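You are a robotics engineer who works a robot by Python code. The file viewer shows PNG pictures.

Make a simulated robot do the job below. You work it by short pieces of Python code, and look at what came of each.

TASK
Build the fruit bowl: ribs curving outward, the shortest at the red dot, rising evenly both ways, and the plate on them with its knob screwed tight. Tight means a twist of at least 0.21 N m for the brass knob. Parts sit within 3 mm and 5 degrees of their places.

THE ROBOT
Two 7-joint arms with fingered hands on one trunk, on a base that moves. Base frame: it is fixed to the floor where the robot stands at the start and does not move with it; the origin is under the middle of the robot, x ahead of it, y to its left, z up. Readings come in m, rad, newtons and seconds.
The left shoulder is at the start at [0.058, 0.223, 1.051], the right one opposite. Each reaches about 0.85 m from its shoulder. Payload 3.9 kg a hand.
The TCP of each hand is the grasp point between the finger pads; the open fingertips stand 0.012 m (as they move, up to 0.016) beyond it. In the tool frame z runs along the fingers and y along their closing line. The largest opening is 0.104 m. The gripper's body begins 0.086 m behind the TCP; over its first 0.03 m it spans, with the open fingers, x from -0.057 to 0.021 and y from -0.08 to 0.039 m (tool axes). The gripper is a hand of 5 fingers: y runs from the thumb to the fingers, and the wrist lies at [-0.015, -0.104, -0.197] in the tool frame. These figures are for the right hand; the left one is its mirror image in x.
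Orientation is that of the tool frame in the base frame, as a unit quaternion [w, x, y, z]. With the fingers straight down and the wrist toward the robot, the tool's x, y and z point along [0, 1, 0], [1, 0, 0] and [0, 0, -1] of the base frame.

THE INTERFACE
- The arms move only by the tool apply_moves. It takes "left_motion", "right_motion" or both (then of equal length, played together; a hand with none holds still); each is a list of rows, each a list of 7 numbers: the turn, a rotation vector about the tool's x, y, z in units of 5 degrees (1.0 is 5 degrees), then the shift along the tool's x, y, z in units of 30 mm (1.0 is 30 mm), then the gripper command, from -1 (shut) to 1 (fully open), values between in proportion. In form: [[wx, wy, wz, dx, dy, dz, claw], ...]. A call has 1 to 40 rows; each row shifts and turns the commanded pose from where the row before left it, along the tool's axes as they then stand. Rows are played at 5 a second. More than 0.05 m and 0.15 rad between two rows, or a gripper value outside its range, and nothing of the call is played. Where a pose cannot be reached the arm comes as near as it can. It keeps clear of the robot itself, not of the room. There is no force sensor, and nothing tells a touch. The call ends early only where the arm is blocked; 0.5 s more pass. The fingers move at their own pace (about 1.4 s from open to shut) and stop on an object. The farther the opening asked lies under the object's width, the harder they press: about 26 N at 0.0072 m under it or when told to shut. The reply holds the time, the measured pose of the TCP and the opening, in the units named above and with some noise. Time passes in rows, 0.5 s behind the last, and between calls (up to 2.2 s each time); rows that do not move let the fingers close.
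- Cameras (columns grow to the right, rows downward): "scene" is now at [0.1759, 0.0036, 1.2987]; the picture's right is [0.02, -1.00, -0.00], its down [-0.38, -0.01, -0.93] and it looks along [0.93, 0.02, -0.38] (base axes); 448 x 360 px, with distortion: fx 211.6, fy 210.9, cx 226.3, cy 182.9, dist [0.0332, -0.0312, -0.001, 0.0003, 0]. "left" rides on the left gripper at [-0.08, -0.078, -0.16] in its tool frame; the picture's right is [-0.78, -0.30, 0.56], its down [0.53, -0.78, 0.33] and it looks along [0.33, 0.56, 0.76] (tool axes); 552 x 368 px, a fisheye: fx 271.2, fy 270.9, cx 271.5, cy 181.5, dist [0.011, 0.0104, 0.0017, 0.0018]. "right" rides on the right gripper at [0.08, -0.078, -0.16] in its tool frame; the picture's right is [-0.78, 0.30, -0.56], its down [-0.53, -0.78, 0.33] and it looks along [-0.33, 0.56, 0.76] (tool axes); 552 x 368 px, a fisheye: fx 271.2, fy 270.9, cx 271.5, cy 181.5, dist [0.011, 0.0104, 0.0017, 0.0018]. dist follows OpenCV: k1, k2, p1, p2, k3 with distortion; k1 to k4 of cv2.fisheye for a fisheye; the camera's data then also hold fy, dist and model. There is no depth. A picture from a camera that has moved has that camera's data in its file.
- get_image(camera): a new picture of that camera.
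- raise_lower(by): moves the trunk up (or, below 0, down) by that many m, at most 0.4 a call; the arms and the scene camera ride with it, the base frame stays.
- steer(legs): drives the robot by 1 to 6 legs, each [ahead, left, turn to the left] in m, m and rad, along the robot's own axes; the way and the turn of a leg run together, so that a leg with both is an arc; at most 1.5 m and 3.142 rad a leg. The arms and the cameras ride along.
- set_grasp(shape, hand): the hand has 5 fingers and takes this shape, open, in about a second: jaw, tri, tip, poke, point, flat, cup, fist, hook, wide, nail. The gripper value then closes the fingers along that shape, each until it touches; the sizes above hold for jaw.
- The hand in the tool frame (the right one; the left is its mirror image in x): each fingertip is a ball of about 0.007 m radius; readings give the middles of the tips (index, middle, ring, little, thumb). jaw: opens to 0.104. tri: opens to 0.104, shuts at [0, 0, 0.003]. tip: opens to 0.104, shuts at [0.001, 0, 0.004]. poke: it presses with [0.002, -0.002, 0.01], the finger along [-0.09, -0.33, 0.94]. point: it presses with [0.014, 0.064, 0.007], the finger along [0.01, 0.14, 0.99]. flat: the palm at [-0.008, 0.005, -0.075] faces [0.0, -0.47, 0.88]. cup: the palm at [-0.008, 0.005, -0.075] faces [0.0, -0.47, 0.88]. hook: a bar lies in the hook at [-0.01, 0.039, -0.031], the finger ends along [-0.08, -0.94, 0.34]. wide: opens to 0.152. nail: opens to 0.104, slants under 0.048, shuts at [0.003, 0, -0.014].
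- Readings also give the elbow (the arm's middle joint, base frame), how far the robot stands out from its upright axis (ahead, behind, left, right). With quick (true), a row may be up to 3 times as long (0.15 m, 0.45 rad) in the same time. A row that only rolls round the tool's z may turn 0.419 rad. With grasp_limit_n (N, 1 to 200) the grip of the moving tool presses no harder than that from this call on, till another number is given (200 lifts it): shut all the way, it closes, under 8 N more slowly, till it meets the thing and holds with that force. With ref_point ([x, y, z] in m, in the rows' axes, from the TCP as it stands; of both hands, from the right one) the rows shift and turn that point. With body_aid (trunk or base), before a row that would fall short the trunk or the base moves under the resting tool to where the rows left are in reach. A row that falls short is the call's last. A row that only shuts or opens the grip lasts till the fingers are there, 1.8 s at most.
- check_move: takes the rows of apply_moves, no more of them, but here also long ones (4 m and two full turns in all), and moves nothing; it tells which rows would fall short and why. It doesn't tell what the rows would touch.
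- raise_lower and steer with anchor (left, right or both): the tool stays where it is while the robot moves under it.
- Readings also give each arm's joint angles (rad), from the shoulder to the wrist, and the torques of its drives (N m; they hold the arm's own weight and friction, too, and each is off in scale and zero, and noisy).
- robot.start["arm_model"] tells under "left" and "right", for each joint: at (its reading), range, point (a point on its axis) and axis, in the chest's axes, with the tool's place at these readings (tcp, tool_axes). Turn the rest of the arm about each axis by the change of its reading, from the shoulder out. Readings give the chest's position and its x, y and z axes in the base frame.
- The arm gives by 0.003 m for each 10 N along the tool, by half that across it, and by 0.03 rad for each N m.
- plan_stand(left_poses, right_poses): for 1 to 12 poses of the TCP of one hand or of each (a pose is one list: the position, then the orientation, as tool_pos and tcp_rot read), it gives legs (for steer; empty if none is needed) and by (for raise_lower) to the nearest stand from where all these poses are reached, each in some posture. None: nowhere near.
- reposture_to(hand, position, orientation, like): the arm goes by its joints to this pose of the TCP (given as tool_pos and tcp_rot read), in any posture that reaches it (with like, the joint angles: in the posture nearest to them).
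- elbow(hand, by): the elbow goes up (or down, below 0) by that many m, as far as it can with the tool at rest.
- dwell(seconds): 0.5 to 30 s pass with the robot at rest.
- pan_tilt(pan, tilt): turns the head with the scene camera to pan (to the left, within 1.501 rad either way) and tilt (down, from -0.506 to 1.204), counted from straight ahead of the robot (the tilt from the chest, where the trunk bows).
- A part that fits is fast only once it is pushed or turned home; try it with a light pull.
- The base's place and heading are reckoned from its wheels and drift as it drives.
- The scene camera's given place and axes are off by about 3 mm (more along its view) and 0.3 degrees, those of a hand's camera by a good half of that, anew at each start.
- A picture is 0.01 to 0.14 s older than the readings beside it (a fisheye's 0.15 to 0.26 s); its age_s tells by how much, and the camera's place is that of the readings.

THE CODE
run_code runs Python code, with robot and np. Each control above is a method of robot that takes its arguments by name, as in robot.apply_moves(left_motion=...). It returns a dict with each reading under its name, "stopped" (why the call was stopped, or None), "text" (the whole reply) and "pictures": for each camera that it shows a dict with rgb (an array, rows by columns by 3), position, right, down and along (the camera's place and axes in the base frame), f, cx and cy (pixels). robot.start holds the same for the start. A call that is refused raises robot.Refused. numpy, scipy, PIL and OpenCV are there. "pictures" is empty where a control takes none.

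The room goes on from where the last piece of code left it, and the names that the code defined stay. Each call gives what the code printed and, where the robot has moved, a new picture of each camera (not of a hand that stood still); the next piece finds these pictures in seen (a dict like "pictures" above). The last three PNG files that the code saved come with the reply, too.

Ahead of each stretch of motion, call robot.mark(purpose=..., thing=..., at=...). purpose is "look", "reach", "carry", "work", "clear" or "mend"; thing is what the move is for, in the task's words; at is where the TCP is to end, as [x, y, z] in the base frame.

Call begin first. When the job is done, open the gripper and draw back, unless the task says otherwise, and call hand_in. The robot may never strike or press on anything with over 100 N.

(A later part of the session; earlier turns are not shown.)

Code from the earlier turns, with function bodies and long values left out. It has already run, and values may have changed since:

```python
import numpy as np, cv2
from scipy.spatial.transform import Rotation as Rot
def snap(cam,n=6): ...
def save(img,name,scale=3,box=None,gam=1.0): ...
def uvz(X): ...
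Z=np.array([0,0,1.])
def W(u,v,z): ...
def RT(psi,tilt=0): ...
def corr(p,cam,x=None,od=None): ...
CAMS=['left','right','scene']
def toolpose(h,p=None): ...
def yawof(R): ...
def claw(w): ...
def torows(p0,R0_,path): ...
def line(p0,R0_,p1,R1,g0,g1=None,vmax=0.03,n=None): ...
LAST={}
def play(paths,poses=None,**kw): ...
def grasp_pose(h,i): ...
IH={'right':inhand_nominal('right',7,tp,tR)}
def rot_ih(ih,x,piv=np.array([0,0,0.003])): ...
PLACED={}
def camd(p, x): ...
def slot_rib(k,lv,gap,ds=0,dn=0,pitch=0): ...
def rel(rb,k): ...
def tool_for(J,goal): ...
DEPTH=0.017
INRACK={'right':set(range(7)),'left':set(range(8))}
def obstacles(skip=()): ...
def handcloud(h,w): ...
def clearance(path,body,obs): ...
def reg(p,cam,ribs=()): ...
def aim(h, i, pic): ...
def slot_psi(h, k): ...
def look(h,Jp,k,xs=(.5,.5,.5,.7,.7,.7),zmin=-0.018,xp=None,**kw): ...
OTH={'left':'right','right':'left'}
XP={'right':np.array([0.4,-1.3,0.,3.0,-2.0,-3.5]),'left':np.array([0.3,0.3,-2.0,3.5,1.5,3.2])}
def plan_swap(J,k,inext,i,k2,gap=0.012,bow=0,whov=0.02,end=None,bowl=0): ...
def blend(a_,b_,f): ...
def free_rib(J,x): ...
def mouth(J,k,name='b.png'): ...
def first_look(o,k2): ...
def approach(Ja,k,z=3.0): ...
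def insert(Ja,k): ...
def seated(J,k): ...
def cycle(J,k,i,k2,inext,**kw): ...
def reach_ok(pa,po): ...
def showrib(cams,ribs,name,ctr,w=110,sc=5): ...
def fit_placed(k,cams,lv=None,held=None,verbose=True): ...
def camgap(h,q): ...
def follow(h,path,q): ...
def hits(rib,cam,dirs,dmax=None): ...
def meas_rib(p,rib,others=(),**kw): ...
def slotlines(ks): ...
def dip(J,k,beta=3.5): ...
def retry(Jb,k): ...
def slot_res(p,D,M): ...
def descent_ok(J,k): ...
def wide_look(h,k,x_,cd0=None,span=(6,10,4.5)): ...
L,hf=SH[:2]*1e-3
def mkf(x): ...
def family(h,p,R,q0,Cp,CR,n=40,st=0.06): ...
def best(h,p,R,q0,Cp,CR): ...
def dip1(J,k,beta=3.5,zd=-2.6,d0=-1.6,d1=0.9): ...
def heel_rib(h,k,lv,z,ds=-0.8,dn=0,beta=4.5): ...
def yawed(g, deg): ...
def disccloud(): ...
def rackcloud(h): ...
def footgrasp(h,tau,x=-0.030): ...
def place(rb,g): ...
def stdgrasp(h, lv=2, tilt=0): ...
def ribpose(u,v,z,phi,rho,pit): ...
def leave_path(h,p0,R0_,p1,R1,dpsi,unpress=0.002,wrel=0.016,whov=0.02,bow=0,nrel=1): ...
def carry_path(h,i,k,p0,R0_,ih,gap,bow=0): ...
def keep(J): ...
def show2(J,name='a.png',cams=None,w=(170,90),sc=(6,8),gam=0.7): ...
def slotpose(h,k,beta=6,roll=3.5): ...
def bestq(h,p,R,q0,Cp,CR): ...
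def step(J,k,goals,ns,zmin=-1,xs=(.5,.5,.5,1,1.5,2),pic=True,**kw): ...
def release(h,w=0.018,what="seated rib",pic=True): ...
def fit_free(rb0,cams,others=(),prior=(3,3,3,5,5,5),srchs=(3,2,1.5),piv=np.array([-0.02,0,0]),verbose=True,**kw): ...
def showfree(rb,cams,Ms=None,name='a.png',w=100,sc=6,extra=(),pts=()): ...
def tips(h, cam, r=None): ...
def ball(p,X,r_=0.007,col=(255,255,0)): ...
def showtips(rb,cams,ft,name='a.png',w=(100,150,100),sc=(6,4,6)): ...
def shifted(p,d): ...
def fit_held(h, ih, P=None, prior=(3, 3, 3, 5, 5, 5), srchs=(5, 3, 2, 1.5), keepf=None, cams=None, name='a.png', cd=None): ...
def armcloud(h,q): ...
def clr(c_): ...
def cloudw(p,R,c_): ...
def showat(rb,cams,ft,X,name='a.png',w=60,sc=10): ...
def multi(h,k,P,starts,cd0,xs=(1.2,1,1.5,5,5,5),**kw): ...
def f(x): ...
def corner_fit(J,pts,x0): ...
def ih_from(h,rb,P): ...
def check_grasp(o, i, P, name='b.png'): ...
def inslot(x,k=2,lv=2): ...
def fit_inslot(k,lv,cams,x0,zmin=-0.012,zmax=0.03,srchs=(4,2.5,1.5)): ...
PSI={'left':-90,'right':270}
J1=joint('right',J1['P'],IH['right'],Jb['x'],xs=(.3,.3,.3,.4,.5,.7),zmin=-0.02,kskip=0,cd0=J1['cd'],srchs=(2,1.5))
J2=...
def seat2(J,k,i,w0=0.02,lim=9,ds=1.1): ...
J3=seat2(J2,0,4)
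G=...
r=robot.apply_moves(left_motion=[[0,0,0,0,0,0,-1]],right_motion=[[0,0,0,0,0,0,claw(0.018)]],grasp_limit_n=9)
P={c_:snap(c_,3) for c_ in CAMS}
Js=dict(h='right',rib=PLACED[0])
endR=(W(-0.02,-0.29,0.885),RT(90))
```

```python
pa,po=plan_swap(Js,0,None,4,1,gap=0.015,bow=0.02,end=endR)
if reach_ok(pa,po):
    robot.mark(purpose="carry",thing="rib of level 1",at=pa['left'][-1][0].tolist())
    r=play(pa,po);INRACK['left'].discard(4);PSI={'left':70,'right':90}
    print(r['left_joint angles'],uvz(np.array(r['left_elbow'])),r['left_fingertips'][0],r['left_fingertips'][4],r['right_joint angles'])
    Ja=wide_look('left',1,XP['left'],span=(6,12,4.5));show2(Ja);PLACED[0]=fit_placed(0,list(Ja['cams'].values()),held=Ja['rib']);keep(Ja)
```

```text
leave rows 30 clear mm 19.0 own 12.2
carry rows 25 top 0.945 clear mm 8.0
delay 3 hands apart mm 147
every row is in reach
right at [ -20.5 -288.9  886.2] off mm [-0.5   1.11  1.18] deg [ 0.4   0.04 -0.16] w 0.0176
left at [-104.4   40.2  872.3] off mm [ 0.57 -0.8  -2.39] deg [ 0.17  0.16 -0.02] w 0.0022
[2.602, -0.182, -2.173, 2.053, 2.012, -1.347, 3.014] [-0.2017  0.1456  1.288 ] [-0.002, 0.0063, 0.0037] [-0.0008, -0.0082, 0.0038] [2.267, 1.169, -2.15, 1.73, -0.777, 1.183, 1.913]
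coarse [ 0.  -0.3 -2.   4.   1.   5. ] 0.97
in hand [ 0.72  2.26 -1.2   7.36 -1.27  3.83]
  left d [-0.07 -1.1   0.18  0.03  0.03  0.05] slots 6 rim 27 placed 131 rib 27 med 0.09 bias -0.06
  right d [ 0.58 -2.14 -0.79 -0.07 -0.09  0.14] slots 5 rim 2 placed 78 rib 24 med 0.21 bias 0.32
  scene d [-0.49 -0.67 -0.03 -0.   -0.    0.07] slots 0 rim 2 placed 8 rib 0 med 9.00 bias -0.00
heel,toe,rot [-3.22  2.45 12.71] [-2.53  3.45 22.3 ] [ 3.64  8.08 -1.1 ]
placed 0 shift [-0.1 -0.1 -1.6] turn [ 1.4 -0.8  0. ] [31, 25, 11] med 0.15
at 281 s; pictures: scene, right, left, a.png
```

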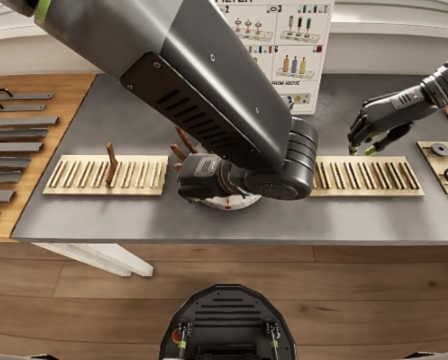

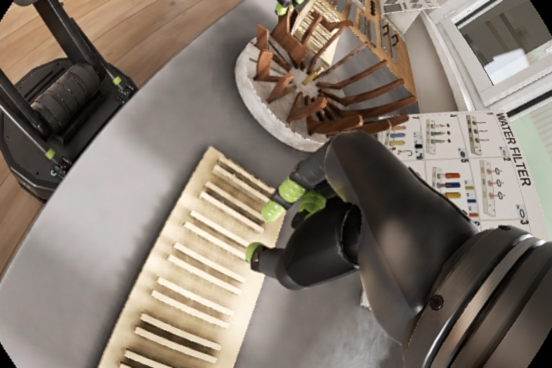

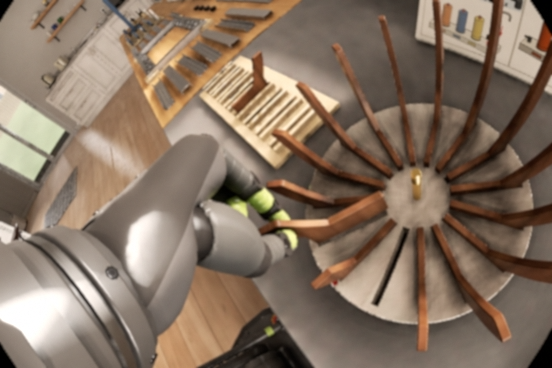

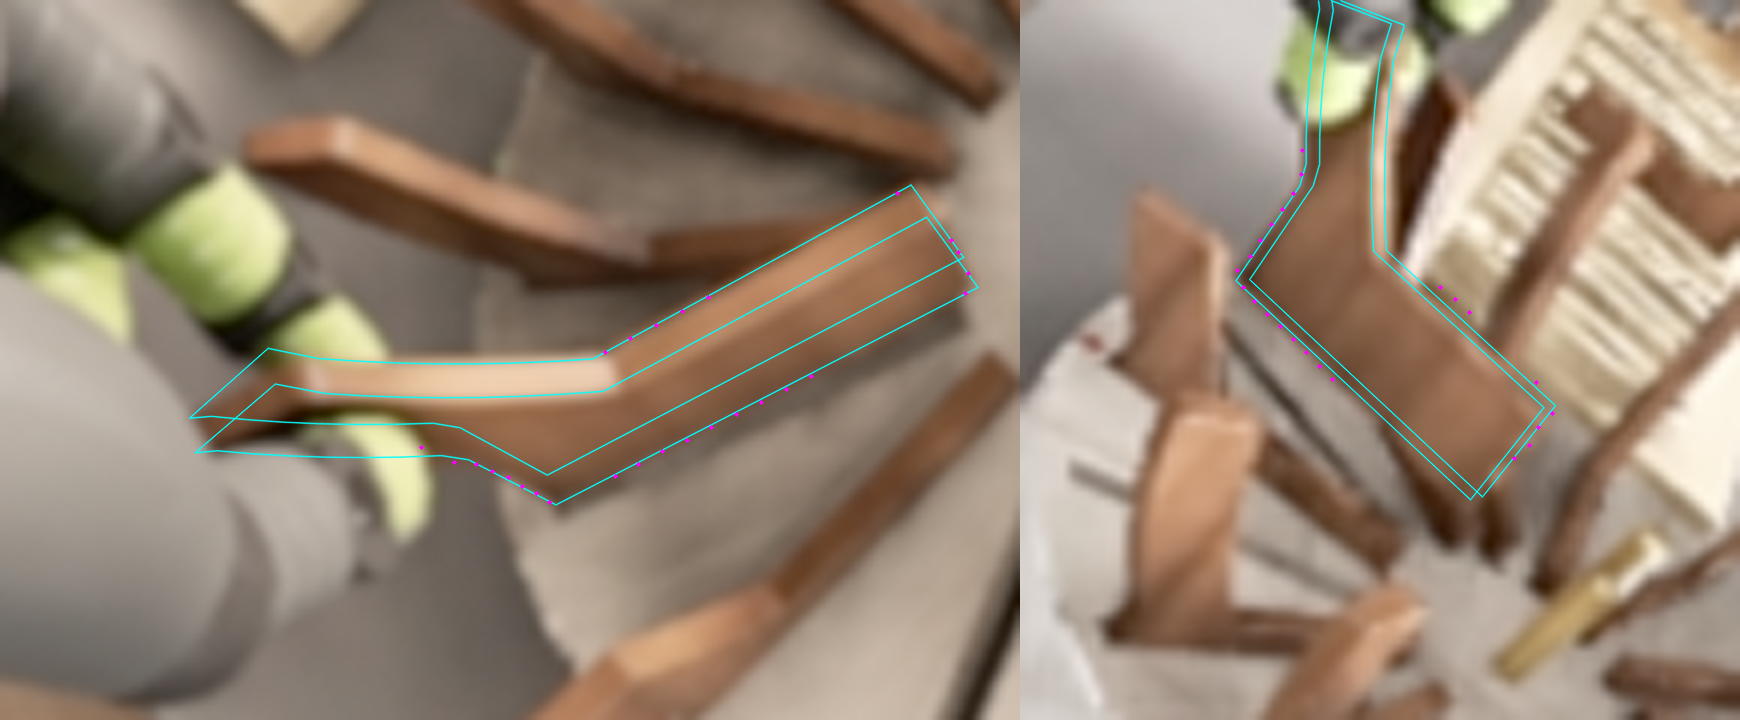

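```python
Jb=multi('left',1,Ja['P'],[[0.5,0,-1.5,4.5,0,4]],Ja['cd'],xs=(1,0.5,1,2,2,2))
r=LAST['r'];Cp=np.array(r['chest position']);CR=np.array(r['chest axes']).T
def rolled(g,deg):
    hb=g['p']+g['R']@[0,0,-hf];Q=Rot.from_rotvec(np.radians(deg)*g['R'][:,0]).as_matrix();return dict(g,p=hb+Q@(g['p']-hb),R=Q@g['R'])
for g in(rolled(heel_rib('left',1,1,2,-1,0,5),1.5),rolled(slot_rib(1,1,-0.019),1.5)):
    p1,R1=tool_for(Jb,g);print(round(yawof(R1)),np.round(clearance([(p1,R1,0)],handcloud('left',0),obstacles())*1e3))
    for m,j,x,el in family('left',p1,R1,r['left_joint angles'],Cp,CR,n=10,st=0.1)[6::2]:
        if m>-0.15:print('  ',round(m,2),j,np.round(x,2),np.round(el,3))
```

```text
[0.5, 0, -1.5, 4.5, 0, 4] [-0.2  1.1 -1.1  5.6  0.3  3. ] 41 {'left': (26, 0.15), 'right': (21, 0.14), 'scene': (0, 9.0)} [-2.96  1.98 12.16] [-2.51  2.03 19.92] [ 1.97  6.56 -0.16]
71 [19.]
   -0.08 7 [ 2.37 -0.07 -2.07  2.04  1.86 -1.58  3.08] [-0.147  0.18   1.236]
   -0.04 7 [ 2.47 -0.12 -2.14  2.04  1.93 -1.46  3.04] [-0.168  0.161  1.26 ]
   0.01 7 [ 2.57 -0.19 -2.2   2.04  2.   -1.34  3.  ] [-0.192  0.14   1.279]
   0.07 7 [ 2.66 -0.26 -2.26  2.04  2.09 -1.23  2.94] [-0.216  0.118  1.293]
   0.07 2 [ 2.75 -0.34 -2.32  2.04  2.18 -1.13  2.87] [-0.242  0.096  1.302]
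   -0.01 2 [ 2.83 -0.41 -2.36  2.04  2.28 -1.04  2.79] [-0.267  0.073  1.307]
   -0.08 2 [ 2.91 -0.49 -2.4   2.04  2.39 -0.96  2.7 ] [-0.291  0.052  1.307]
70 [10.]
   -0.0 7 [ 2.3  -0.09 -2.1   1.96  1.87 -1.59  3.01] [-0.135  0.173  1.217]
   0.04 7 [ 2.4  -0.15 -2.17  1.96  1.94 -1.48  2.97] [-0.154  0.154  1.24 ]
   0.09 7 [ 2.49 -0.21 -2.24  1.96  2.02 -1.36  2.92] [-0.176  0.133  1.26 ]
   0.11 2 [ 2.58 -0.29 -2.3   1.96  2.11 -1.26  2.86] [-0.199  0.111  1.274]
   0.04 2 [ 2.67 -0.36 -2.36  1.96  2.2  -1.16  2.79] [-0.223  0.088  1.284]
   -0.04 2 [ 2.74 -0.44 -2.41  1.96  2.31 -1.07  2.71] [-0.247  0.066  1.289]
   -0.12 2 [ 2.82 -0.52 -2.45  1.96  2.42 -0.99  2.61] [-0.27   0.044  1.29 ]
at 281 s; pictures: none, as the robot has not moved
```

```python
g2=rolled(heel_rib('left',1,1,2.3,-1.0,0,5),1.0);g1=blend(Jb['rib'],g2,0.8);g1['p']=g1['p']+0.25*(Jb['rib']['p'][2]-g2['p'][2])*Z
robot.mark(purpose="carry",thing="rib of level 1",at=tool_for(Jb,g2)[0].tolist())
J1=step(Jb,1,[g1,g2],[2,2],zmin=-0.02,xs=(.4,.4,.4,.7,1,1.5))
```

```text
left at [-104.8   41.4  862.8] off mm [-0.26 -0.06  0.05] deg [-0.16 -0.31 -0.09] w 0.0022
heel,toe,rot [-1.85  0.3   3.25] [-1.45  0.07 10.65] [1.3  6.26 0.13]
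in hand [-0.3   0.78 -1.07  5.88 -0.71  2.71] change [-0.1 -0.3 -0.   0.3 -1.  -0.3] [2.564, -0.195, -2.183, 2.037, 2.004, -1.365, 3.016] {'left': (15, 0.05), 'right': (10, 0.15), 'scene': (0, 9.0)}
at 282 s; pictures: scene, left, a.png, b.png
```

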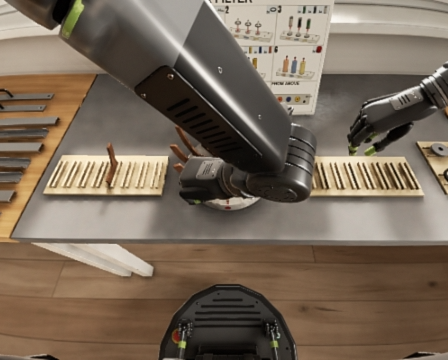

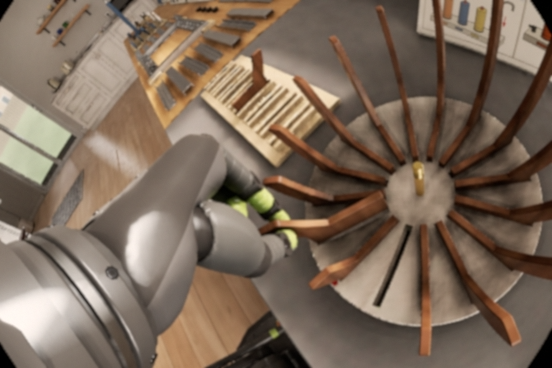

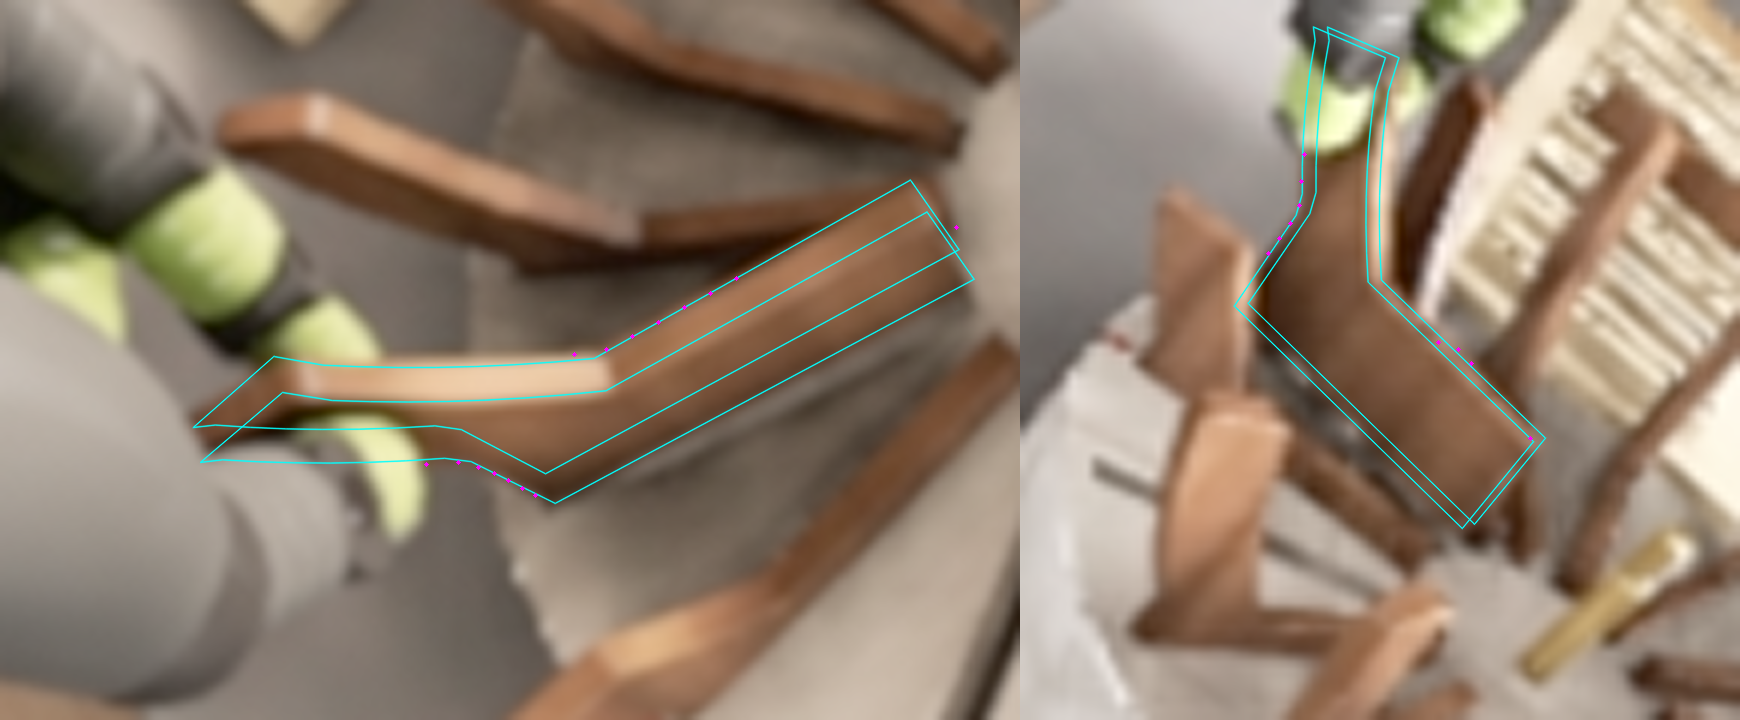

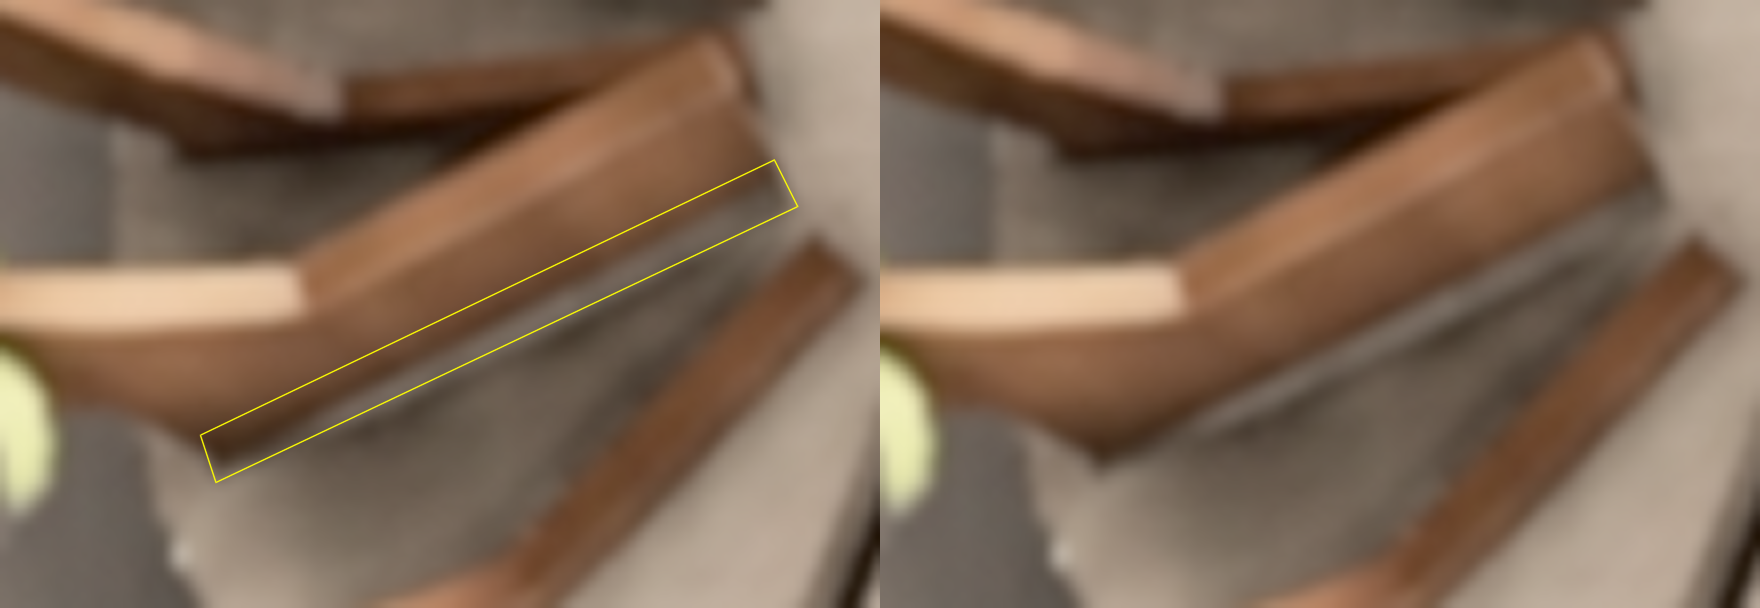

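```python
robot.mark(purpose="work",thing="rib of level 1 into its slot",at=tool_for(J1,slot_rib(1,1,-DEPTH))[0].tolist())
J2=step(J1,1,[rolled(heel_rib('left',1,1,-3.0,-1.1,-0.05,5.8),1.2)],[3],zmin=-0.02,xs=(.6,.5,.8,1,1.2,1.5));print(LAST['r']['left_fingertips'][0],LAST['r']['left_fingertips'][4])
```

```text
left at [-105.7   42.7  857.8] off mm [-0.71  0.96  1.21] deg [0.43 0.41 0.25] w 0.0034
heel,toe,rot [-0.11  0.04 -2.54] [ 0.13 -0.03  3.11] [0.68 4.77 0.03]
in hand [-0.25  0.73 -1.03  5.56 -0.23  2.83] change [ 0.1 -0.1  0.  -0.3  0.5  0.1] [2.548, -0.208, -2.192, 2.028, 2.004, -1.367, 3.012] {'left': (18, 0.23), 'right': (8, 0.24), 'scene': (0, 9.0)}
[-0.002, 0.0063, 0.0037] [-0.0008, -0.0082, 0.0038]
at 283 s; pictures: scene, left, a.png, b.png
```

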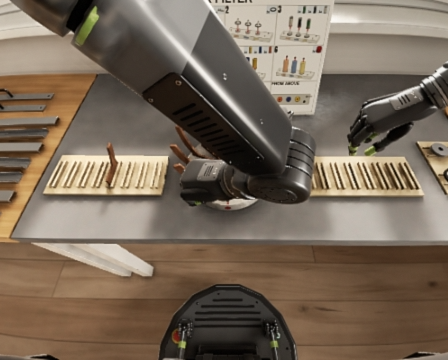

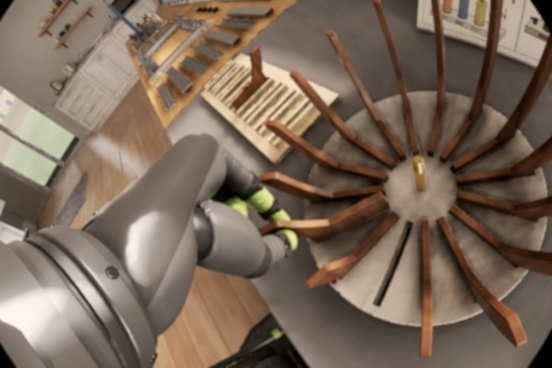

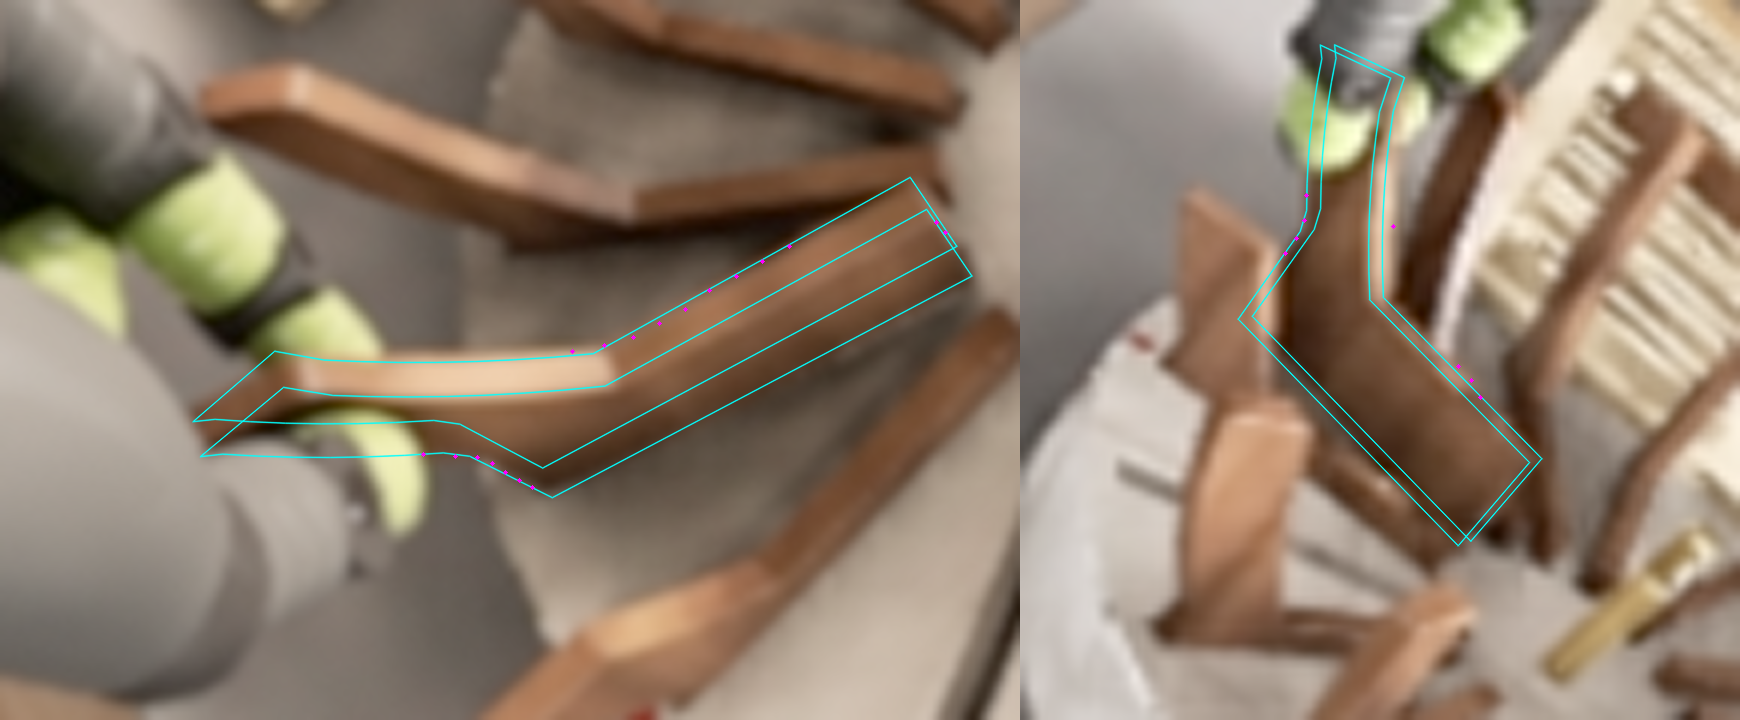

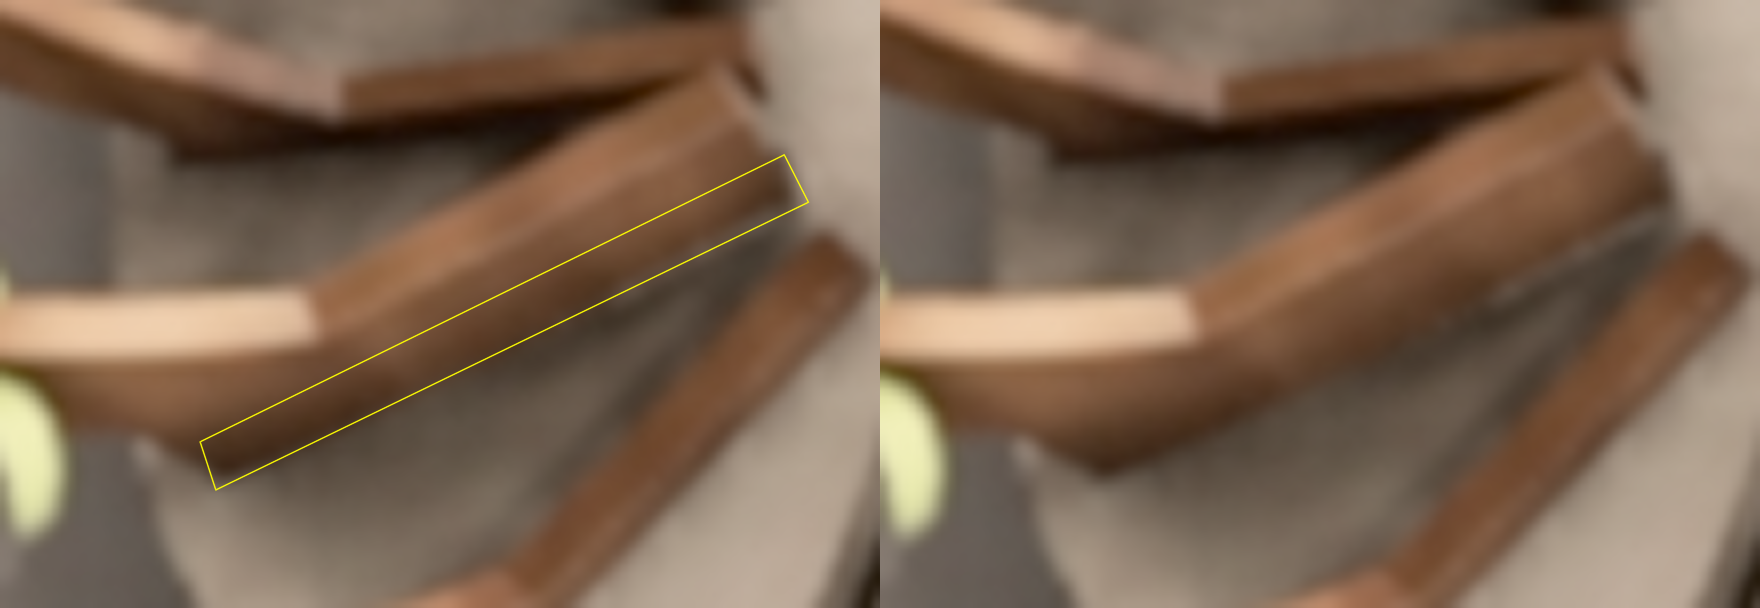

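```python
J3=step(J2,1,[rolled(heel_rib('left',1,1,-8.5,0.8,0,3.2),0.7)],[3],zmin=-0.014,xs=(.8,.6,1.5,1.2,2,1.5));print(LAST['r']['left_fingertips'][0],LAST['r']['left_fingertips'][4])
```

```text
left at [-104.    42.8  852.5] off mm [1.2  0.29 0.39] deg [ 0.18 -0.19  0.04] w 0.0034
heel,toe,rot [ 0.57 -0.6  -8.75] [ 0.72 -1.27 -4.14] [0.72 3.89 0.55]
in hand [-0.68  0.41 -0.38  5.77 -0.76  2.3 ] change [-0.4 -0.3  0.7  0.2 -0.5 -0.5] [2.494, -0.19, -2.18, 2.011, 1.981, -1.412, 3.009] {'left': (14, 0.2), 'right': (4, 0.97), 'scene': (0, 9.0)}
[-0.002, 0.0063, 0.0037] [-0.0008, -0.0082, 0.0038]
at 284 s; pictures: scene, left, a.png, b.png
```

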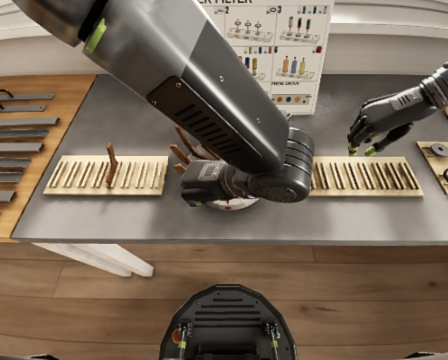

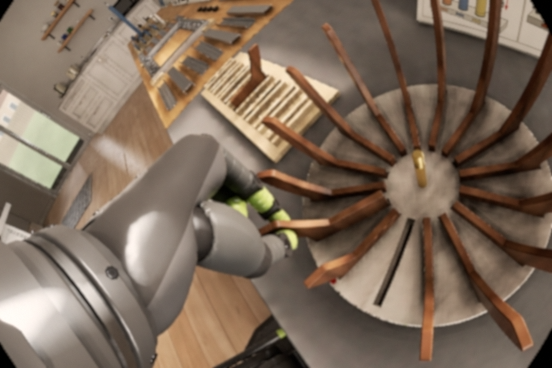

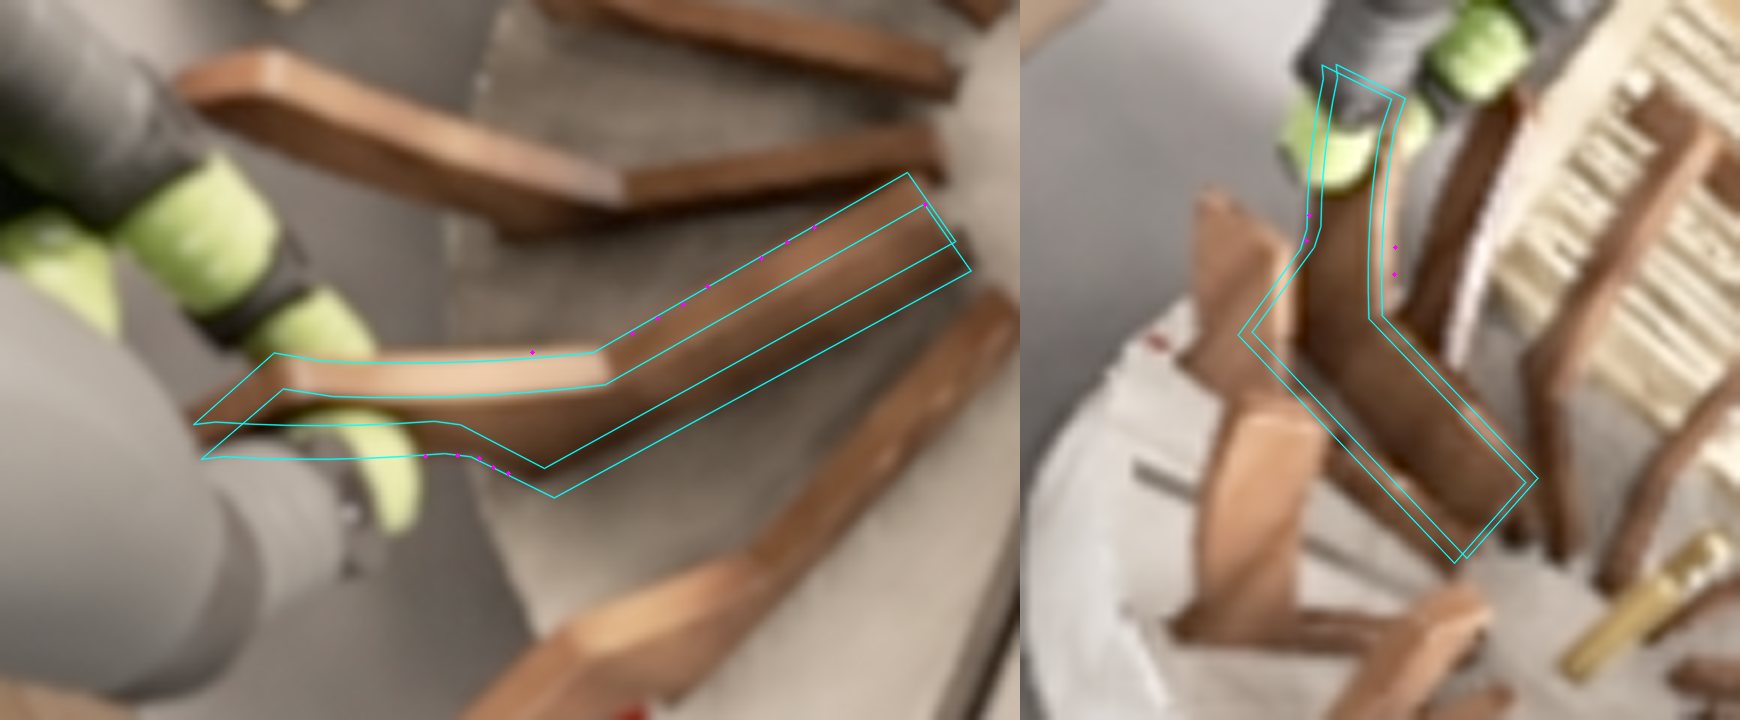

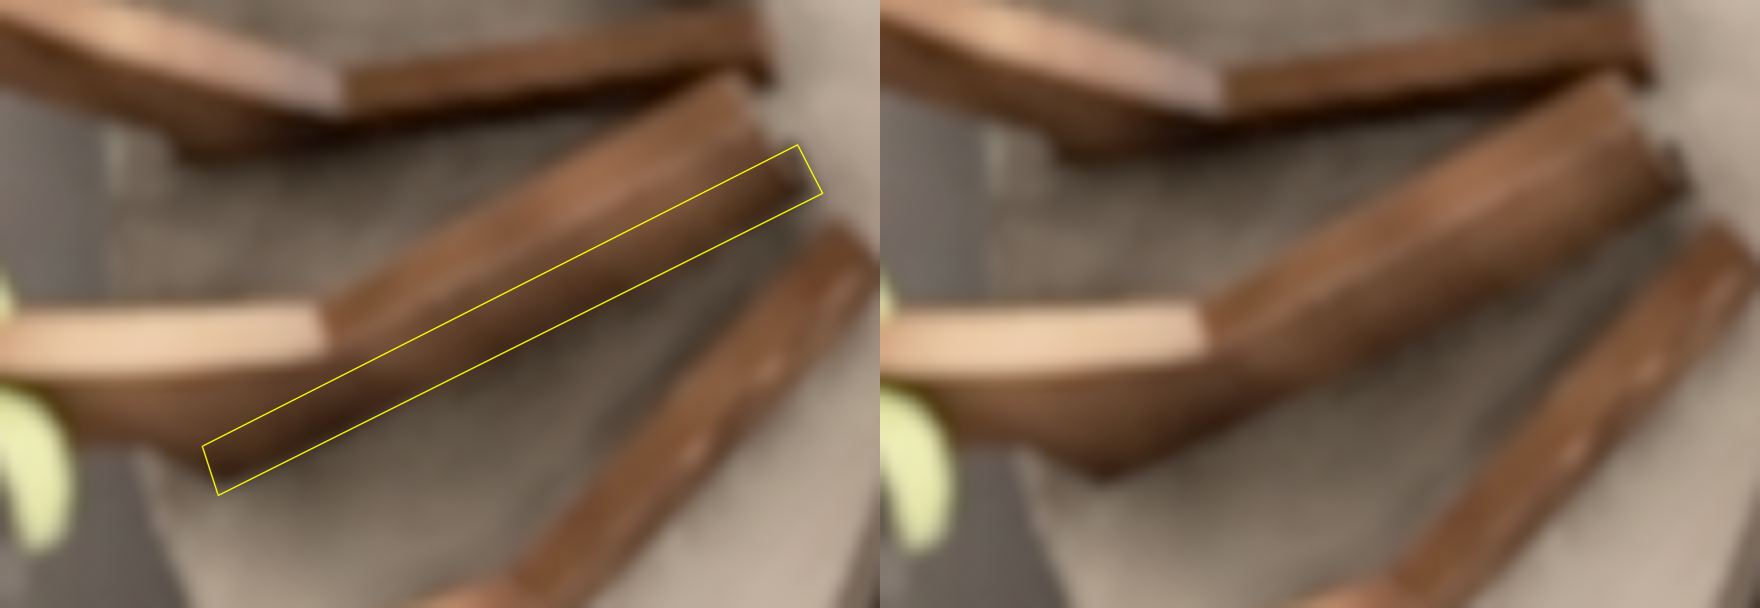

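```python
def home_release(J,k,w=0.016):
    h=J['h'];lv=J['ih']['lv'];p1,R1=tool_for(J,rolled(heel_rib(h,k,lv,-18.2,0.2,0,-0.2),0.5))
    robot.mark(purpose="work",thing="rib of level %d home in its slot"%lv,at=p1.tolist())
    r=play({h:line(J['tp'],J['tR'],p1,R1,-1,n=4)},{h:(J['tp'],J['tR'])});r=release(h,w,pic=False)
    P={c_:snap(c_,3) for c_ in CAMS};cs_={c_:camd(corr(P[c_],c_),J['cd'][c_]) for c_ in CAMS};PLACED[k]=fit_placed(k,[cs_[h],cs_[OTH[h]]])
    tp,tR,ft=tips(h,cs_[h]);print('tips in rib frame',np.round((ft[[0,4]]-PLACED[k]['p'])@PLACED[k]['R']*1e3,1))
    show2(dict(J,cams=cs_,rib=PLACED[k],MR={c_:[] for c_ in CAMS}));PSI[h]=slot_psi(h,k)
home_release(J3,1);PSI['left']=yawof(toolpose('left')[1])
Js=dict(h='left',rib=PLACED[1]);pa,po=plan_swap(Js,1,3,None,None);pa={'left':pa['left']};print(reach_ok(pa,po))
```

```text
left at [-100.5   39.8  844.8] off mm [-0.08 -0.76  1.07] deg [-0.26 -0.29 -0.37] w 0.0034
287.2 [-0.0017, 0.0145, 0.0042] [0.001, -0.0159, 0.0028] 0.0154
placed 1 shift [-1.3 -0.   2.3] turn [ 0.6 -0.4  0.1] [29, 8] med 0.32
tips in rib frame [[  7.4 -13.5  22.7]
 [  9.1  17.   21. ]]
leave rows 27 clear mm 5.8 own 11.5
every row is in reach
True
at 287 s; pictures: scene, left, a.png
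```

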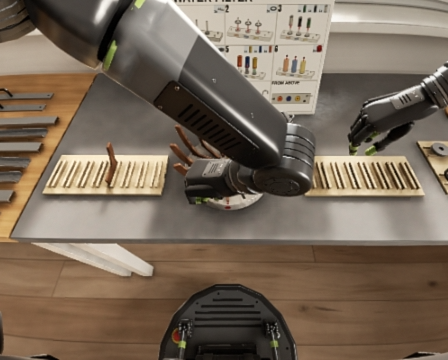

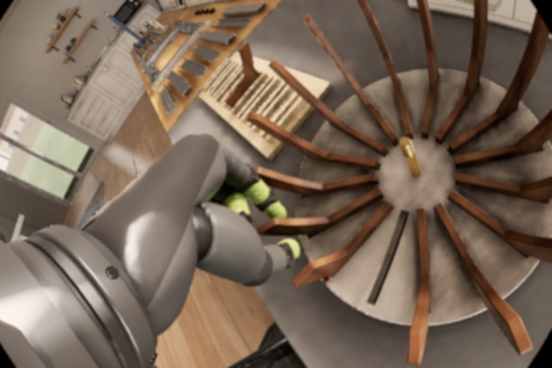

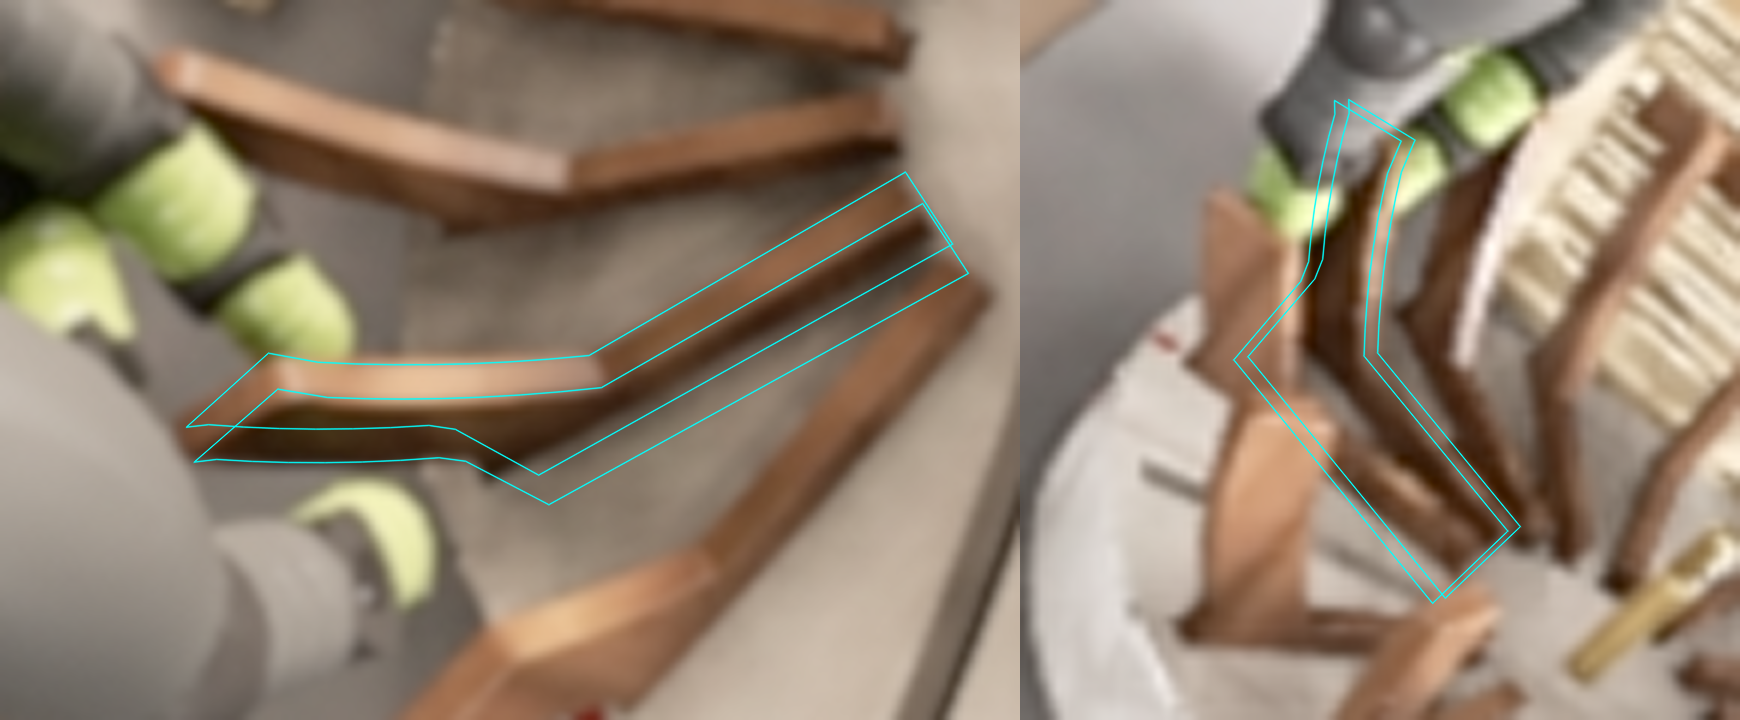

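```python
robot.mark(purpose="reach",thing="last rib of level 1",at=grasp_pose('left',3)[0].tolist())
r=play(pa,po);PSI['left']=-90
P={c_:snap(c_,3) for c_ in CAMS};gp,gR,IH['left']=aim('left',3,P['left']);p0,R0_=toolpose('left',P['left'])
PLACED[1]=fit_placed(1,[reg(P[c_],c_) for c_ in CAMS])
pd=line(p0,R0_,gp,gR,claw(0.02),claw(0.016),n=4);r=play({'left':pd+[pd[-1]]*2},{'left':(p0,R0_)})
P={c_:snap(c_,3) for c_ in CAMS};G=check_grasp('left',3,P)
```

```text
left at [ 22.6 291.1 872.8] off mm [-1.4   0.58 -2.31] deg [-0.14  0.28  0.26] w 0.0187
aim left 3 [-0.72  0.37  0.2 ] 25 med 0.11
placed 1 shift [1.3 0.  0.3] turn [ 4.3 -0.7 -0. ] [14, 13, 19] med 0.27
left at [ 22.7 288.6 839.7] off mm [-0.61 -1.22 -0.43] deg [-0.18 -0.02 -0.06] w 0.0153
aim left 3 [-0.7  -1.81 -0.05] 24 med 0.11
grasp error (tool axes, mm) [-0.6 -0.8  0.4]
at 295 s; pictures: scene, left, b.png
```

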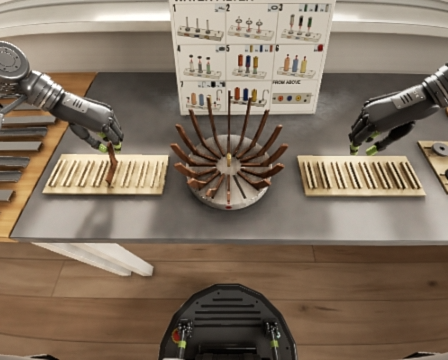

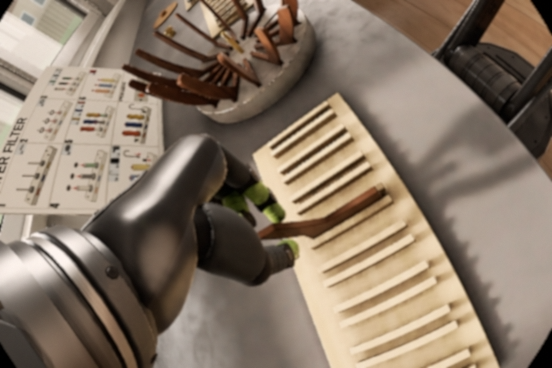

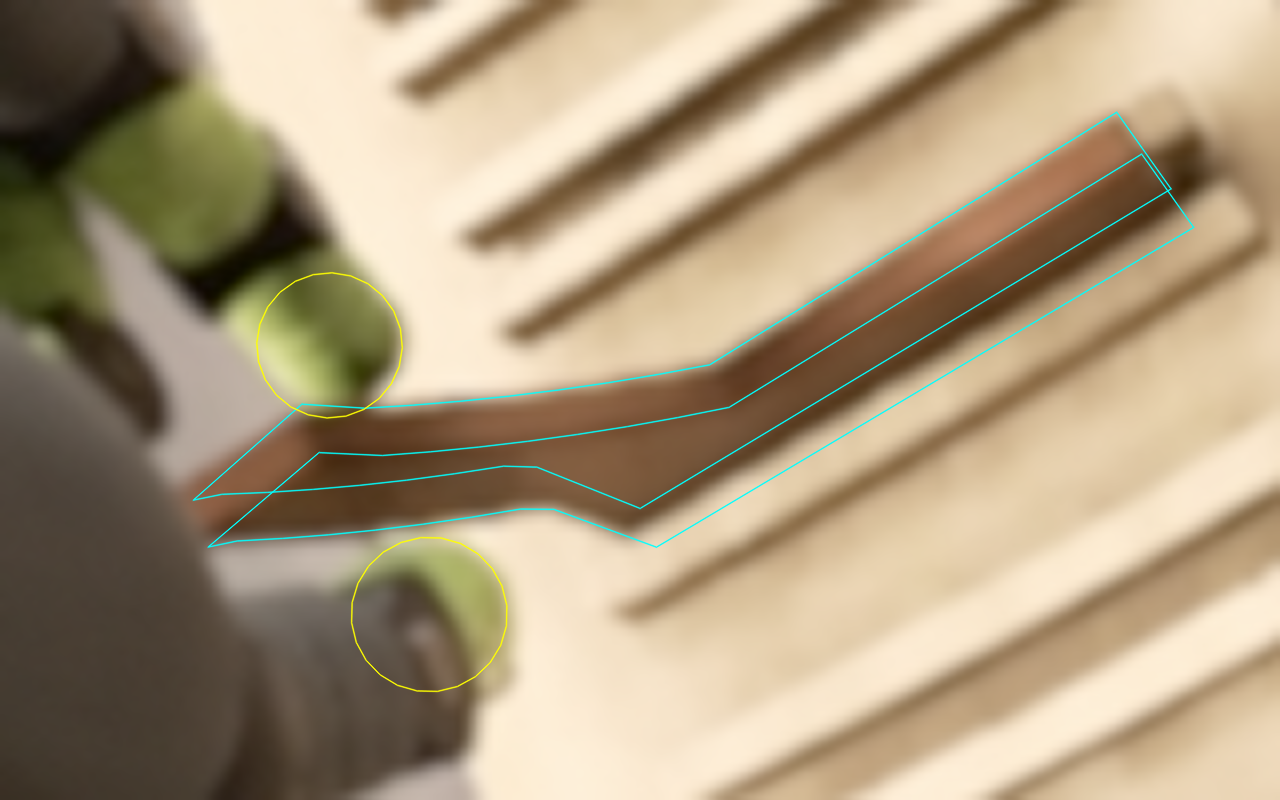

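```python
IH['left']=G[2]
po={'left':toolpose('left')}
ca=carry_path('left',3,-1,*po['left'],rot_ih(IH['left'],XP['left']),0.015)
print(type(ca),len(ca))
try:
    print(ca[0],ca[-1])
except Exception as ex: print(ex)
print(slot_psi('left',-1))
```

```text
carry rows 25 top 0.945 clear mm 12.6
<class 'list'> 25
(array([1.1608, 0.5227, 0.8493]), array([[ 0.9671, -0.2543, -0.0006],
       [-0.2543, -0.9671, -0.0032],
       [ 0.0002,  0.0032, -1.    ]]), np.float64(-1.0)) (array([0.9544, 0.2332, 0.8746]), array([[-0.9743, -0.1963,  0.1104],
       [-0.1885,  0.979 ,  0.0775],
       [-0.1233,  0.0547, -0.9909]]), np.float64(-1.0))
-247.5
at 295 s; pictures: none, as the robot has not moved
```

```python
ca2=ca+[ca[-1]]*2
print(reach_ok({'left':ca2},po))
```

```text
True
at 295 s; pictures: scene
```

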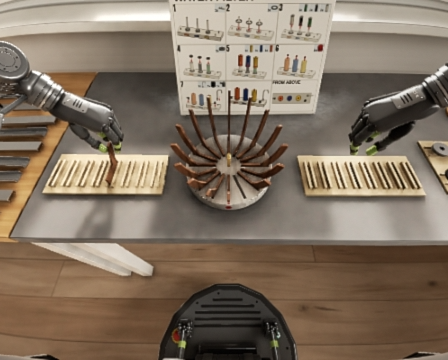

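```python
robot.mark(purpose='reach',thing='last rib',at=list(map(float,G[0])))
r=robot.apply_moves(left_motion=[[0,0,0,0,0,0,-1]],grasp_limit_n=9); LAST['r']=r
print(r['text'][:600])
po={'left':toolpose('left')}
ca=carry_path('left',3,-1,*po['left'],rot_ih(IH['left'],XP['left']),0.015)
ca2=ca+[ca[-1]]*2
robot.mark(purpose='carry',thing='last rib to the slot beside the red dot',at=list(map(float,ca[-1][0])))
r=play({'left':ca2},po)
print(r['stopped']); print(r['text'][:1500])
INRACK['left'].discard(3)
```

```text
clock: 296.8
left_tool_pos: [1.1598, 0.5231, 0.8406]
left_tcp_rot: [0.001, 0.992, -0.128, 0.0]
left_width: 0.0031
left_shape: tip
left_fingertips: [[-0.0017, 0.0051, 0.0047], [0.0085, -0.0028, -0.0528], [0.0258, -0.0076, -0.0602], [0.0365, -0.0073, -0.0666], [0.0004, -0.0091, 0.0019]]
left_joint angles: [2.004, 1.061, -1.983, 1.536, 2.344, -1.176, -1.332]
left_joint torques: [12.3, -2.91, 7.22, -0.42, 0.64, 0.01, -0.14]
left_elbow: [0.9528, 0.7933, 1.0854]
right_tool_pos: [0.9772, -0.0257, 0.8844]
right_tcp_rot: [0.0, 0.126, 0.992, 0.003]
right_width: 0.0176
right_shape: tip
right_fingertips: 
carry rows 25 top 0.945 clear mm 12.6
left at [-104.2  -42.5  873. ] off mm [ 1.13  0.81 -1.59] deg [ 0.49  0.08 -0.01] w 0.0029
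None
clock: 302.3
left_tool_pos: [0.9532, 0.2315, 0.8734]
left_tcp_rot: [0.06, -0.097, 0.993, 0.038]
left_width: 0.0029
left_shape: tip
left_fingertips: [[-0.0017, 0.0051, 0.0047], [0.0076, -0.0024, -0.0582], [0.0256, -0.0051, -0.0656], [0.0374, -0.0062, -0.0701], [0.0004, -0.0091, 0.0019]]
left_joint angles: [2.016, -0.227, -1.813, 1.436, 2.108, -1.998, -2.621]
left_joint torques: [12.59, 1.75, 5.74, -1.07, 0.26, -0.81, -0.09]
left_elbow: [0.9954, 0.4027, 1.131]
right_tool_pos: [0.9767, -0.026, 0.8846]
right_tcp_rot: [0.0, 0.126, 0.992, 0.003]
right_width: 0.0176
right_shape: tip
right_fingertips: [[0.0, 0.0167, 0.0048], [-0.0085, -0.0036, -0.0478], [-0.025, -0.0073, -0.0559], [-0.0352, -0.0091, -0.0624], [-0.0003, -0.0165, 0.0028]]
right_joint angles: [2.248, 1.176, -2.121, 1.733, -0.789, 1.19, 1.925]
right_joint torques: [9.47, -5.12, 6.64, -1.16, 0.37, -0.39, -0.03]
right_elbow: [0.6633, -0.1836, 1.1112]
left joints allow a turn about the tool's z of: [0.349, -3.142]
trunk travel left (down, up): [-0.176, 0.216]
robot x, y, heading: [0.6137, 0.3615, -0.243]
stands out: [0.511, 0.424, 0.286, 0.594]
chest position: [0.6308, 0.3559, 1.0567]
chest axes: [[0.9568, -0.2371, -0.1684], [0.2409, 0.9705, 0.0025], [0.1628, -0.043, 0.9857]]
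head pan, tilt: [0.002, 0.848]
at 302 s; pictures: scene, left
```

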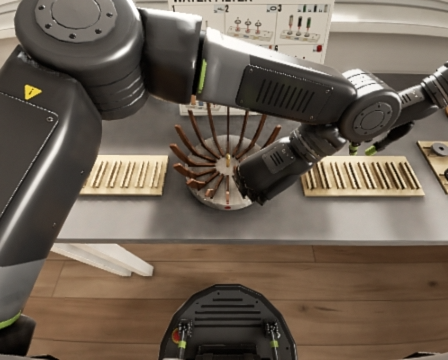

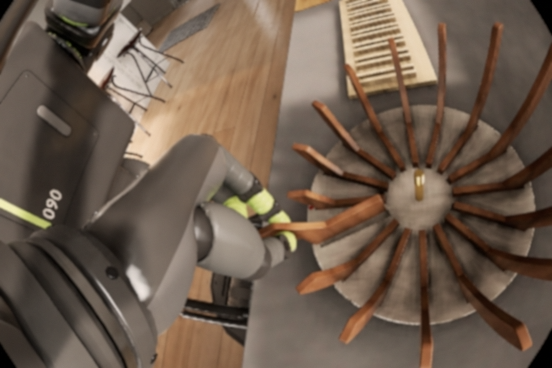

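```python
Ja=wide_look('left',-1,XP['left'],span=(6,12,4.5))
print(Ja.keys())
```

```text
coarse [ 0.  -0.3 -2.   4.5  2.5  4. ] 0.97
in hand [-0.22 -1.01 -4.15  3.85  3.    3.21]
  left d [-1.45 -1.59 -0.13  0.1   0.01  0.15] slots 0 rim 23 placed 141 rib 36 med 0.11 bias 0.13
  right d [ 1.04 -0.21  0.24  0.01 -0.04 -0.07] slots 2 rim 2 placed 82 rib 6 med 0.16 bias -0.04
  scene d [ 0.82  0.09  0.07  0.02  0.02 -0.05] slots 0 rim 9 placed 70 rib 12 med 0.13 bias 0.10
heel,toe,rot [ 1.22  1.68 15.02] [ 1.4   1.76 19.9 ] [-0.2   4.12 -0.05]
dict_keys(['x', 'cd', 'rib', 'cams', 'MS', 'MR', 'tp', 'tR', 'ih', 'h', 'P', 'med'])
at 302 s; pictures: a.png
```

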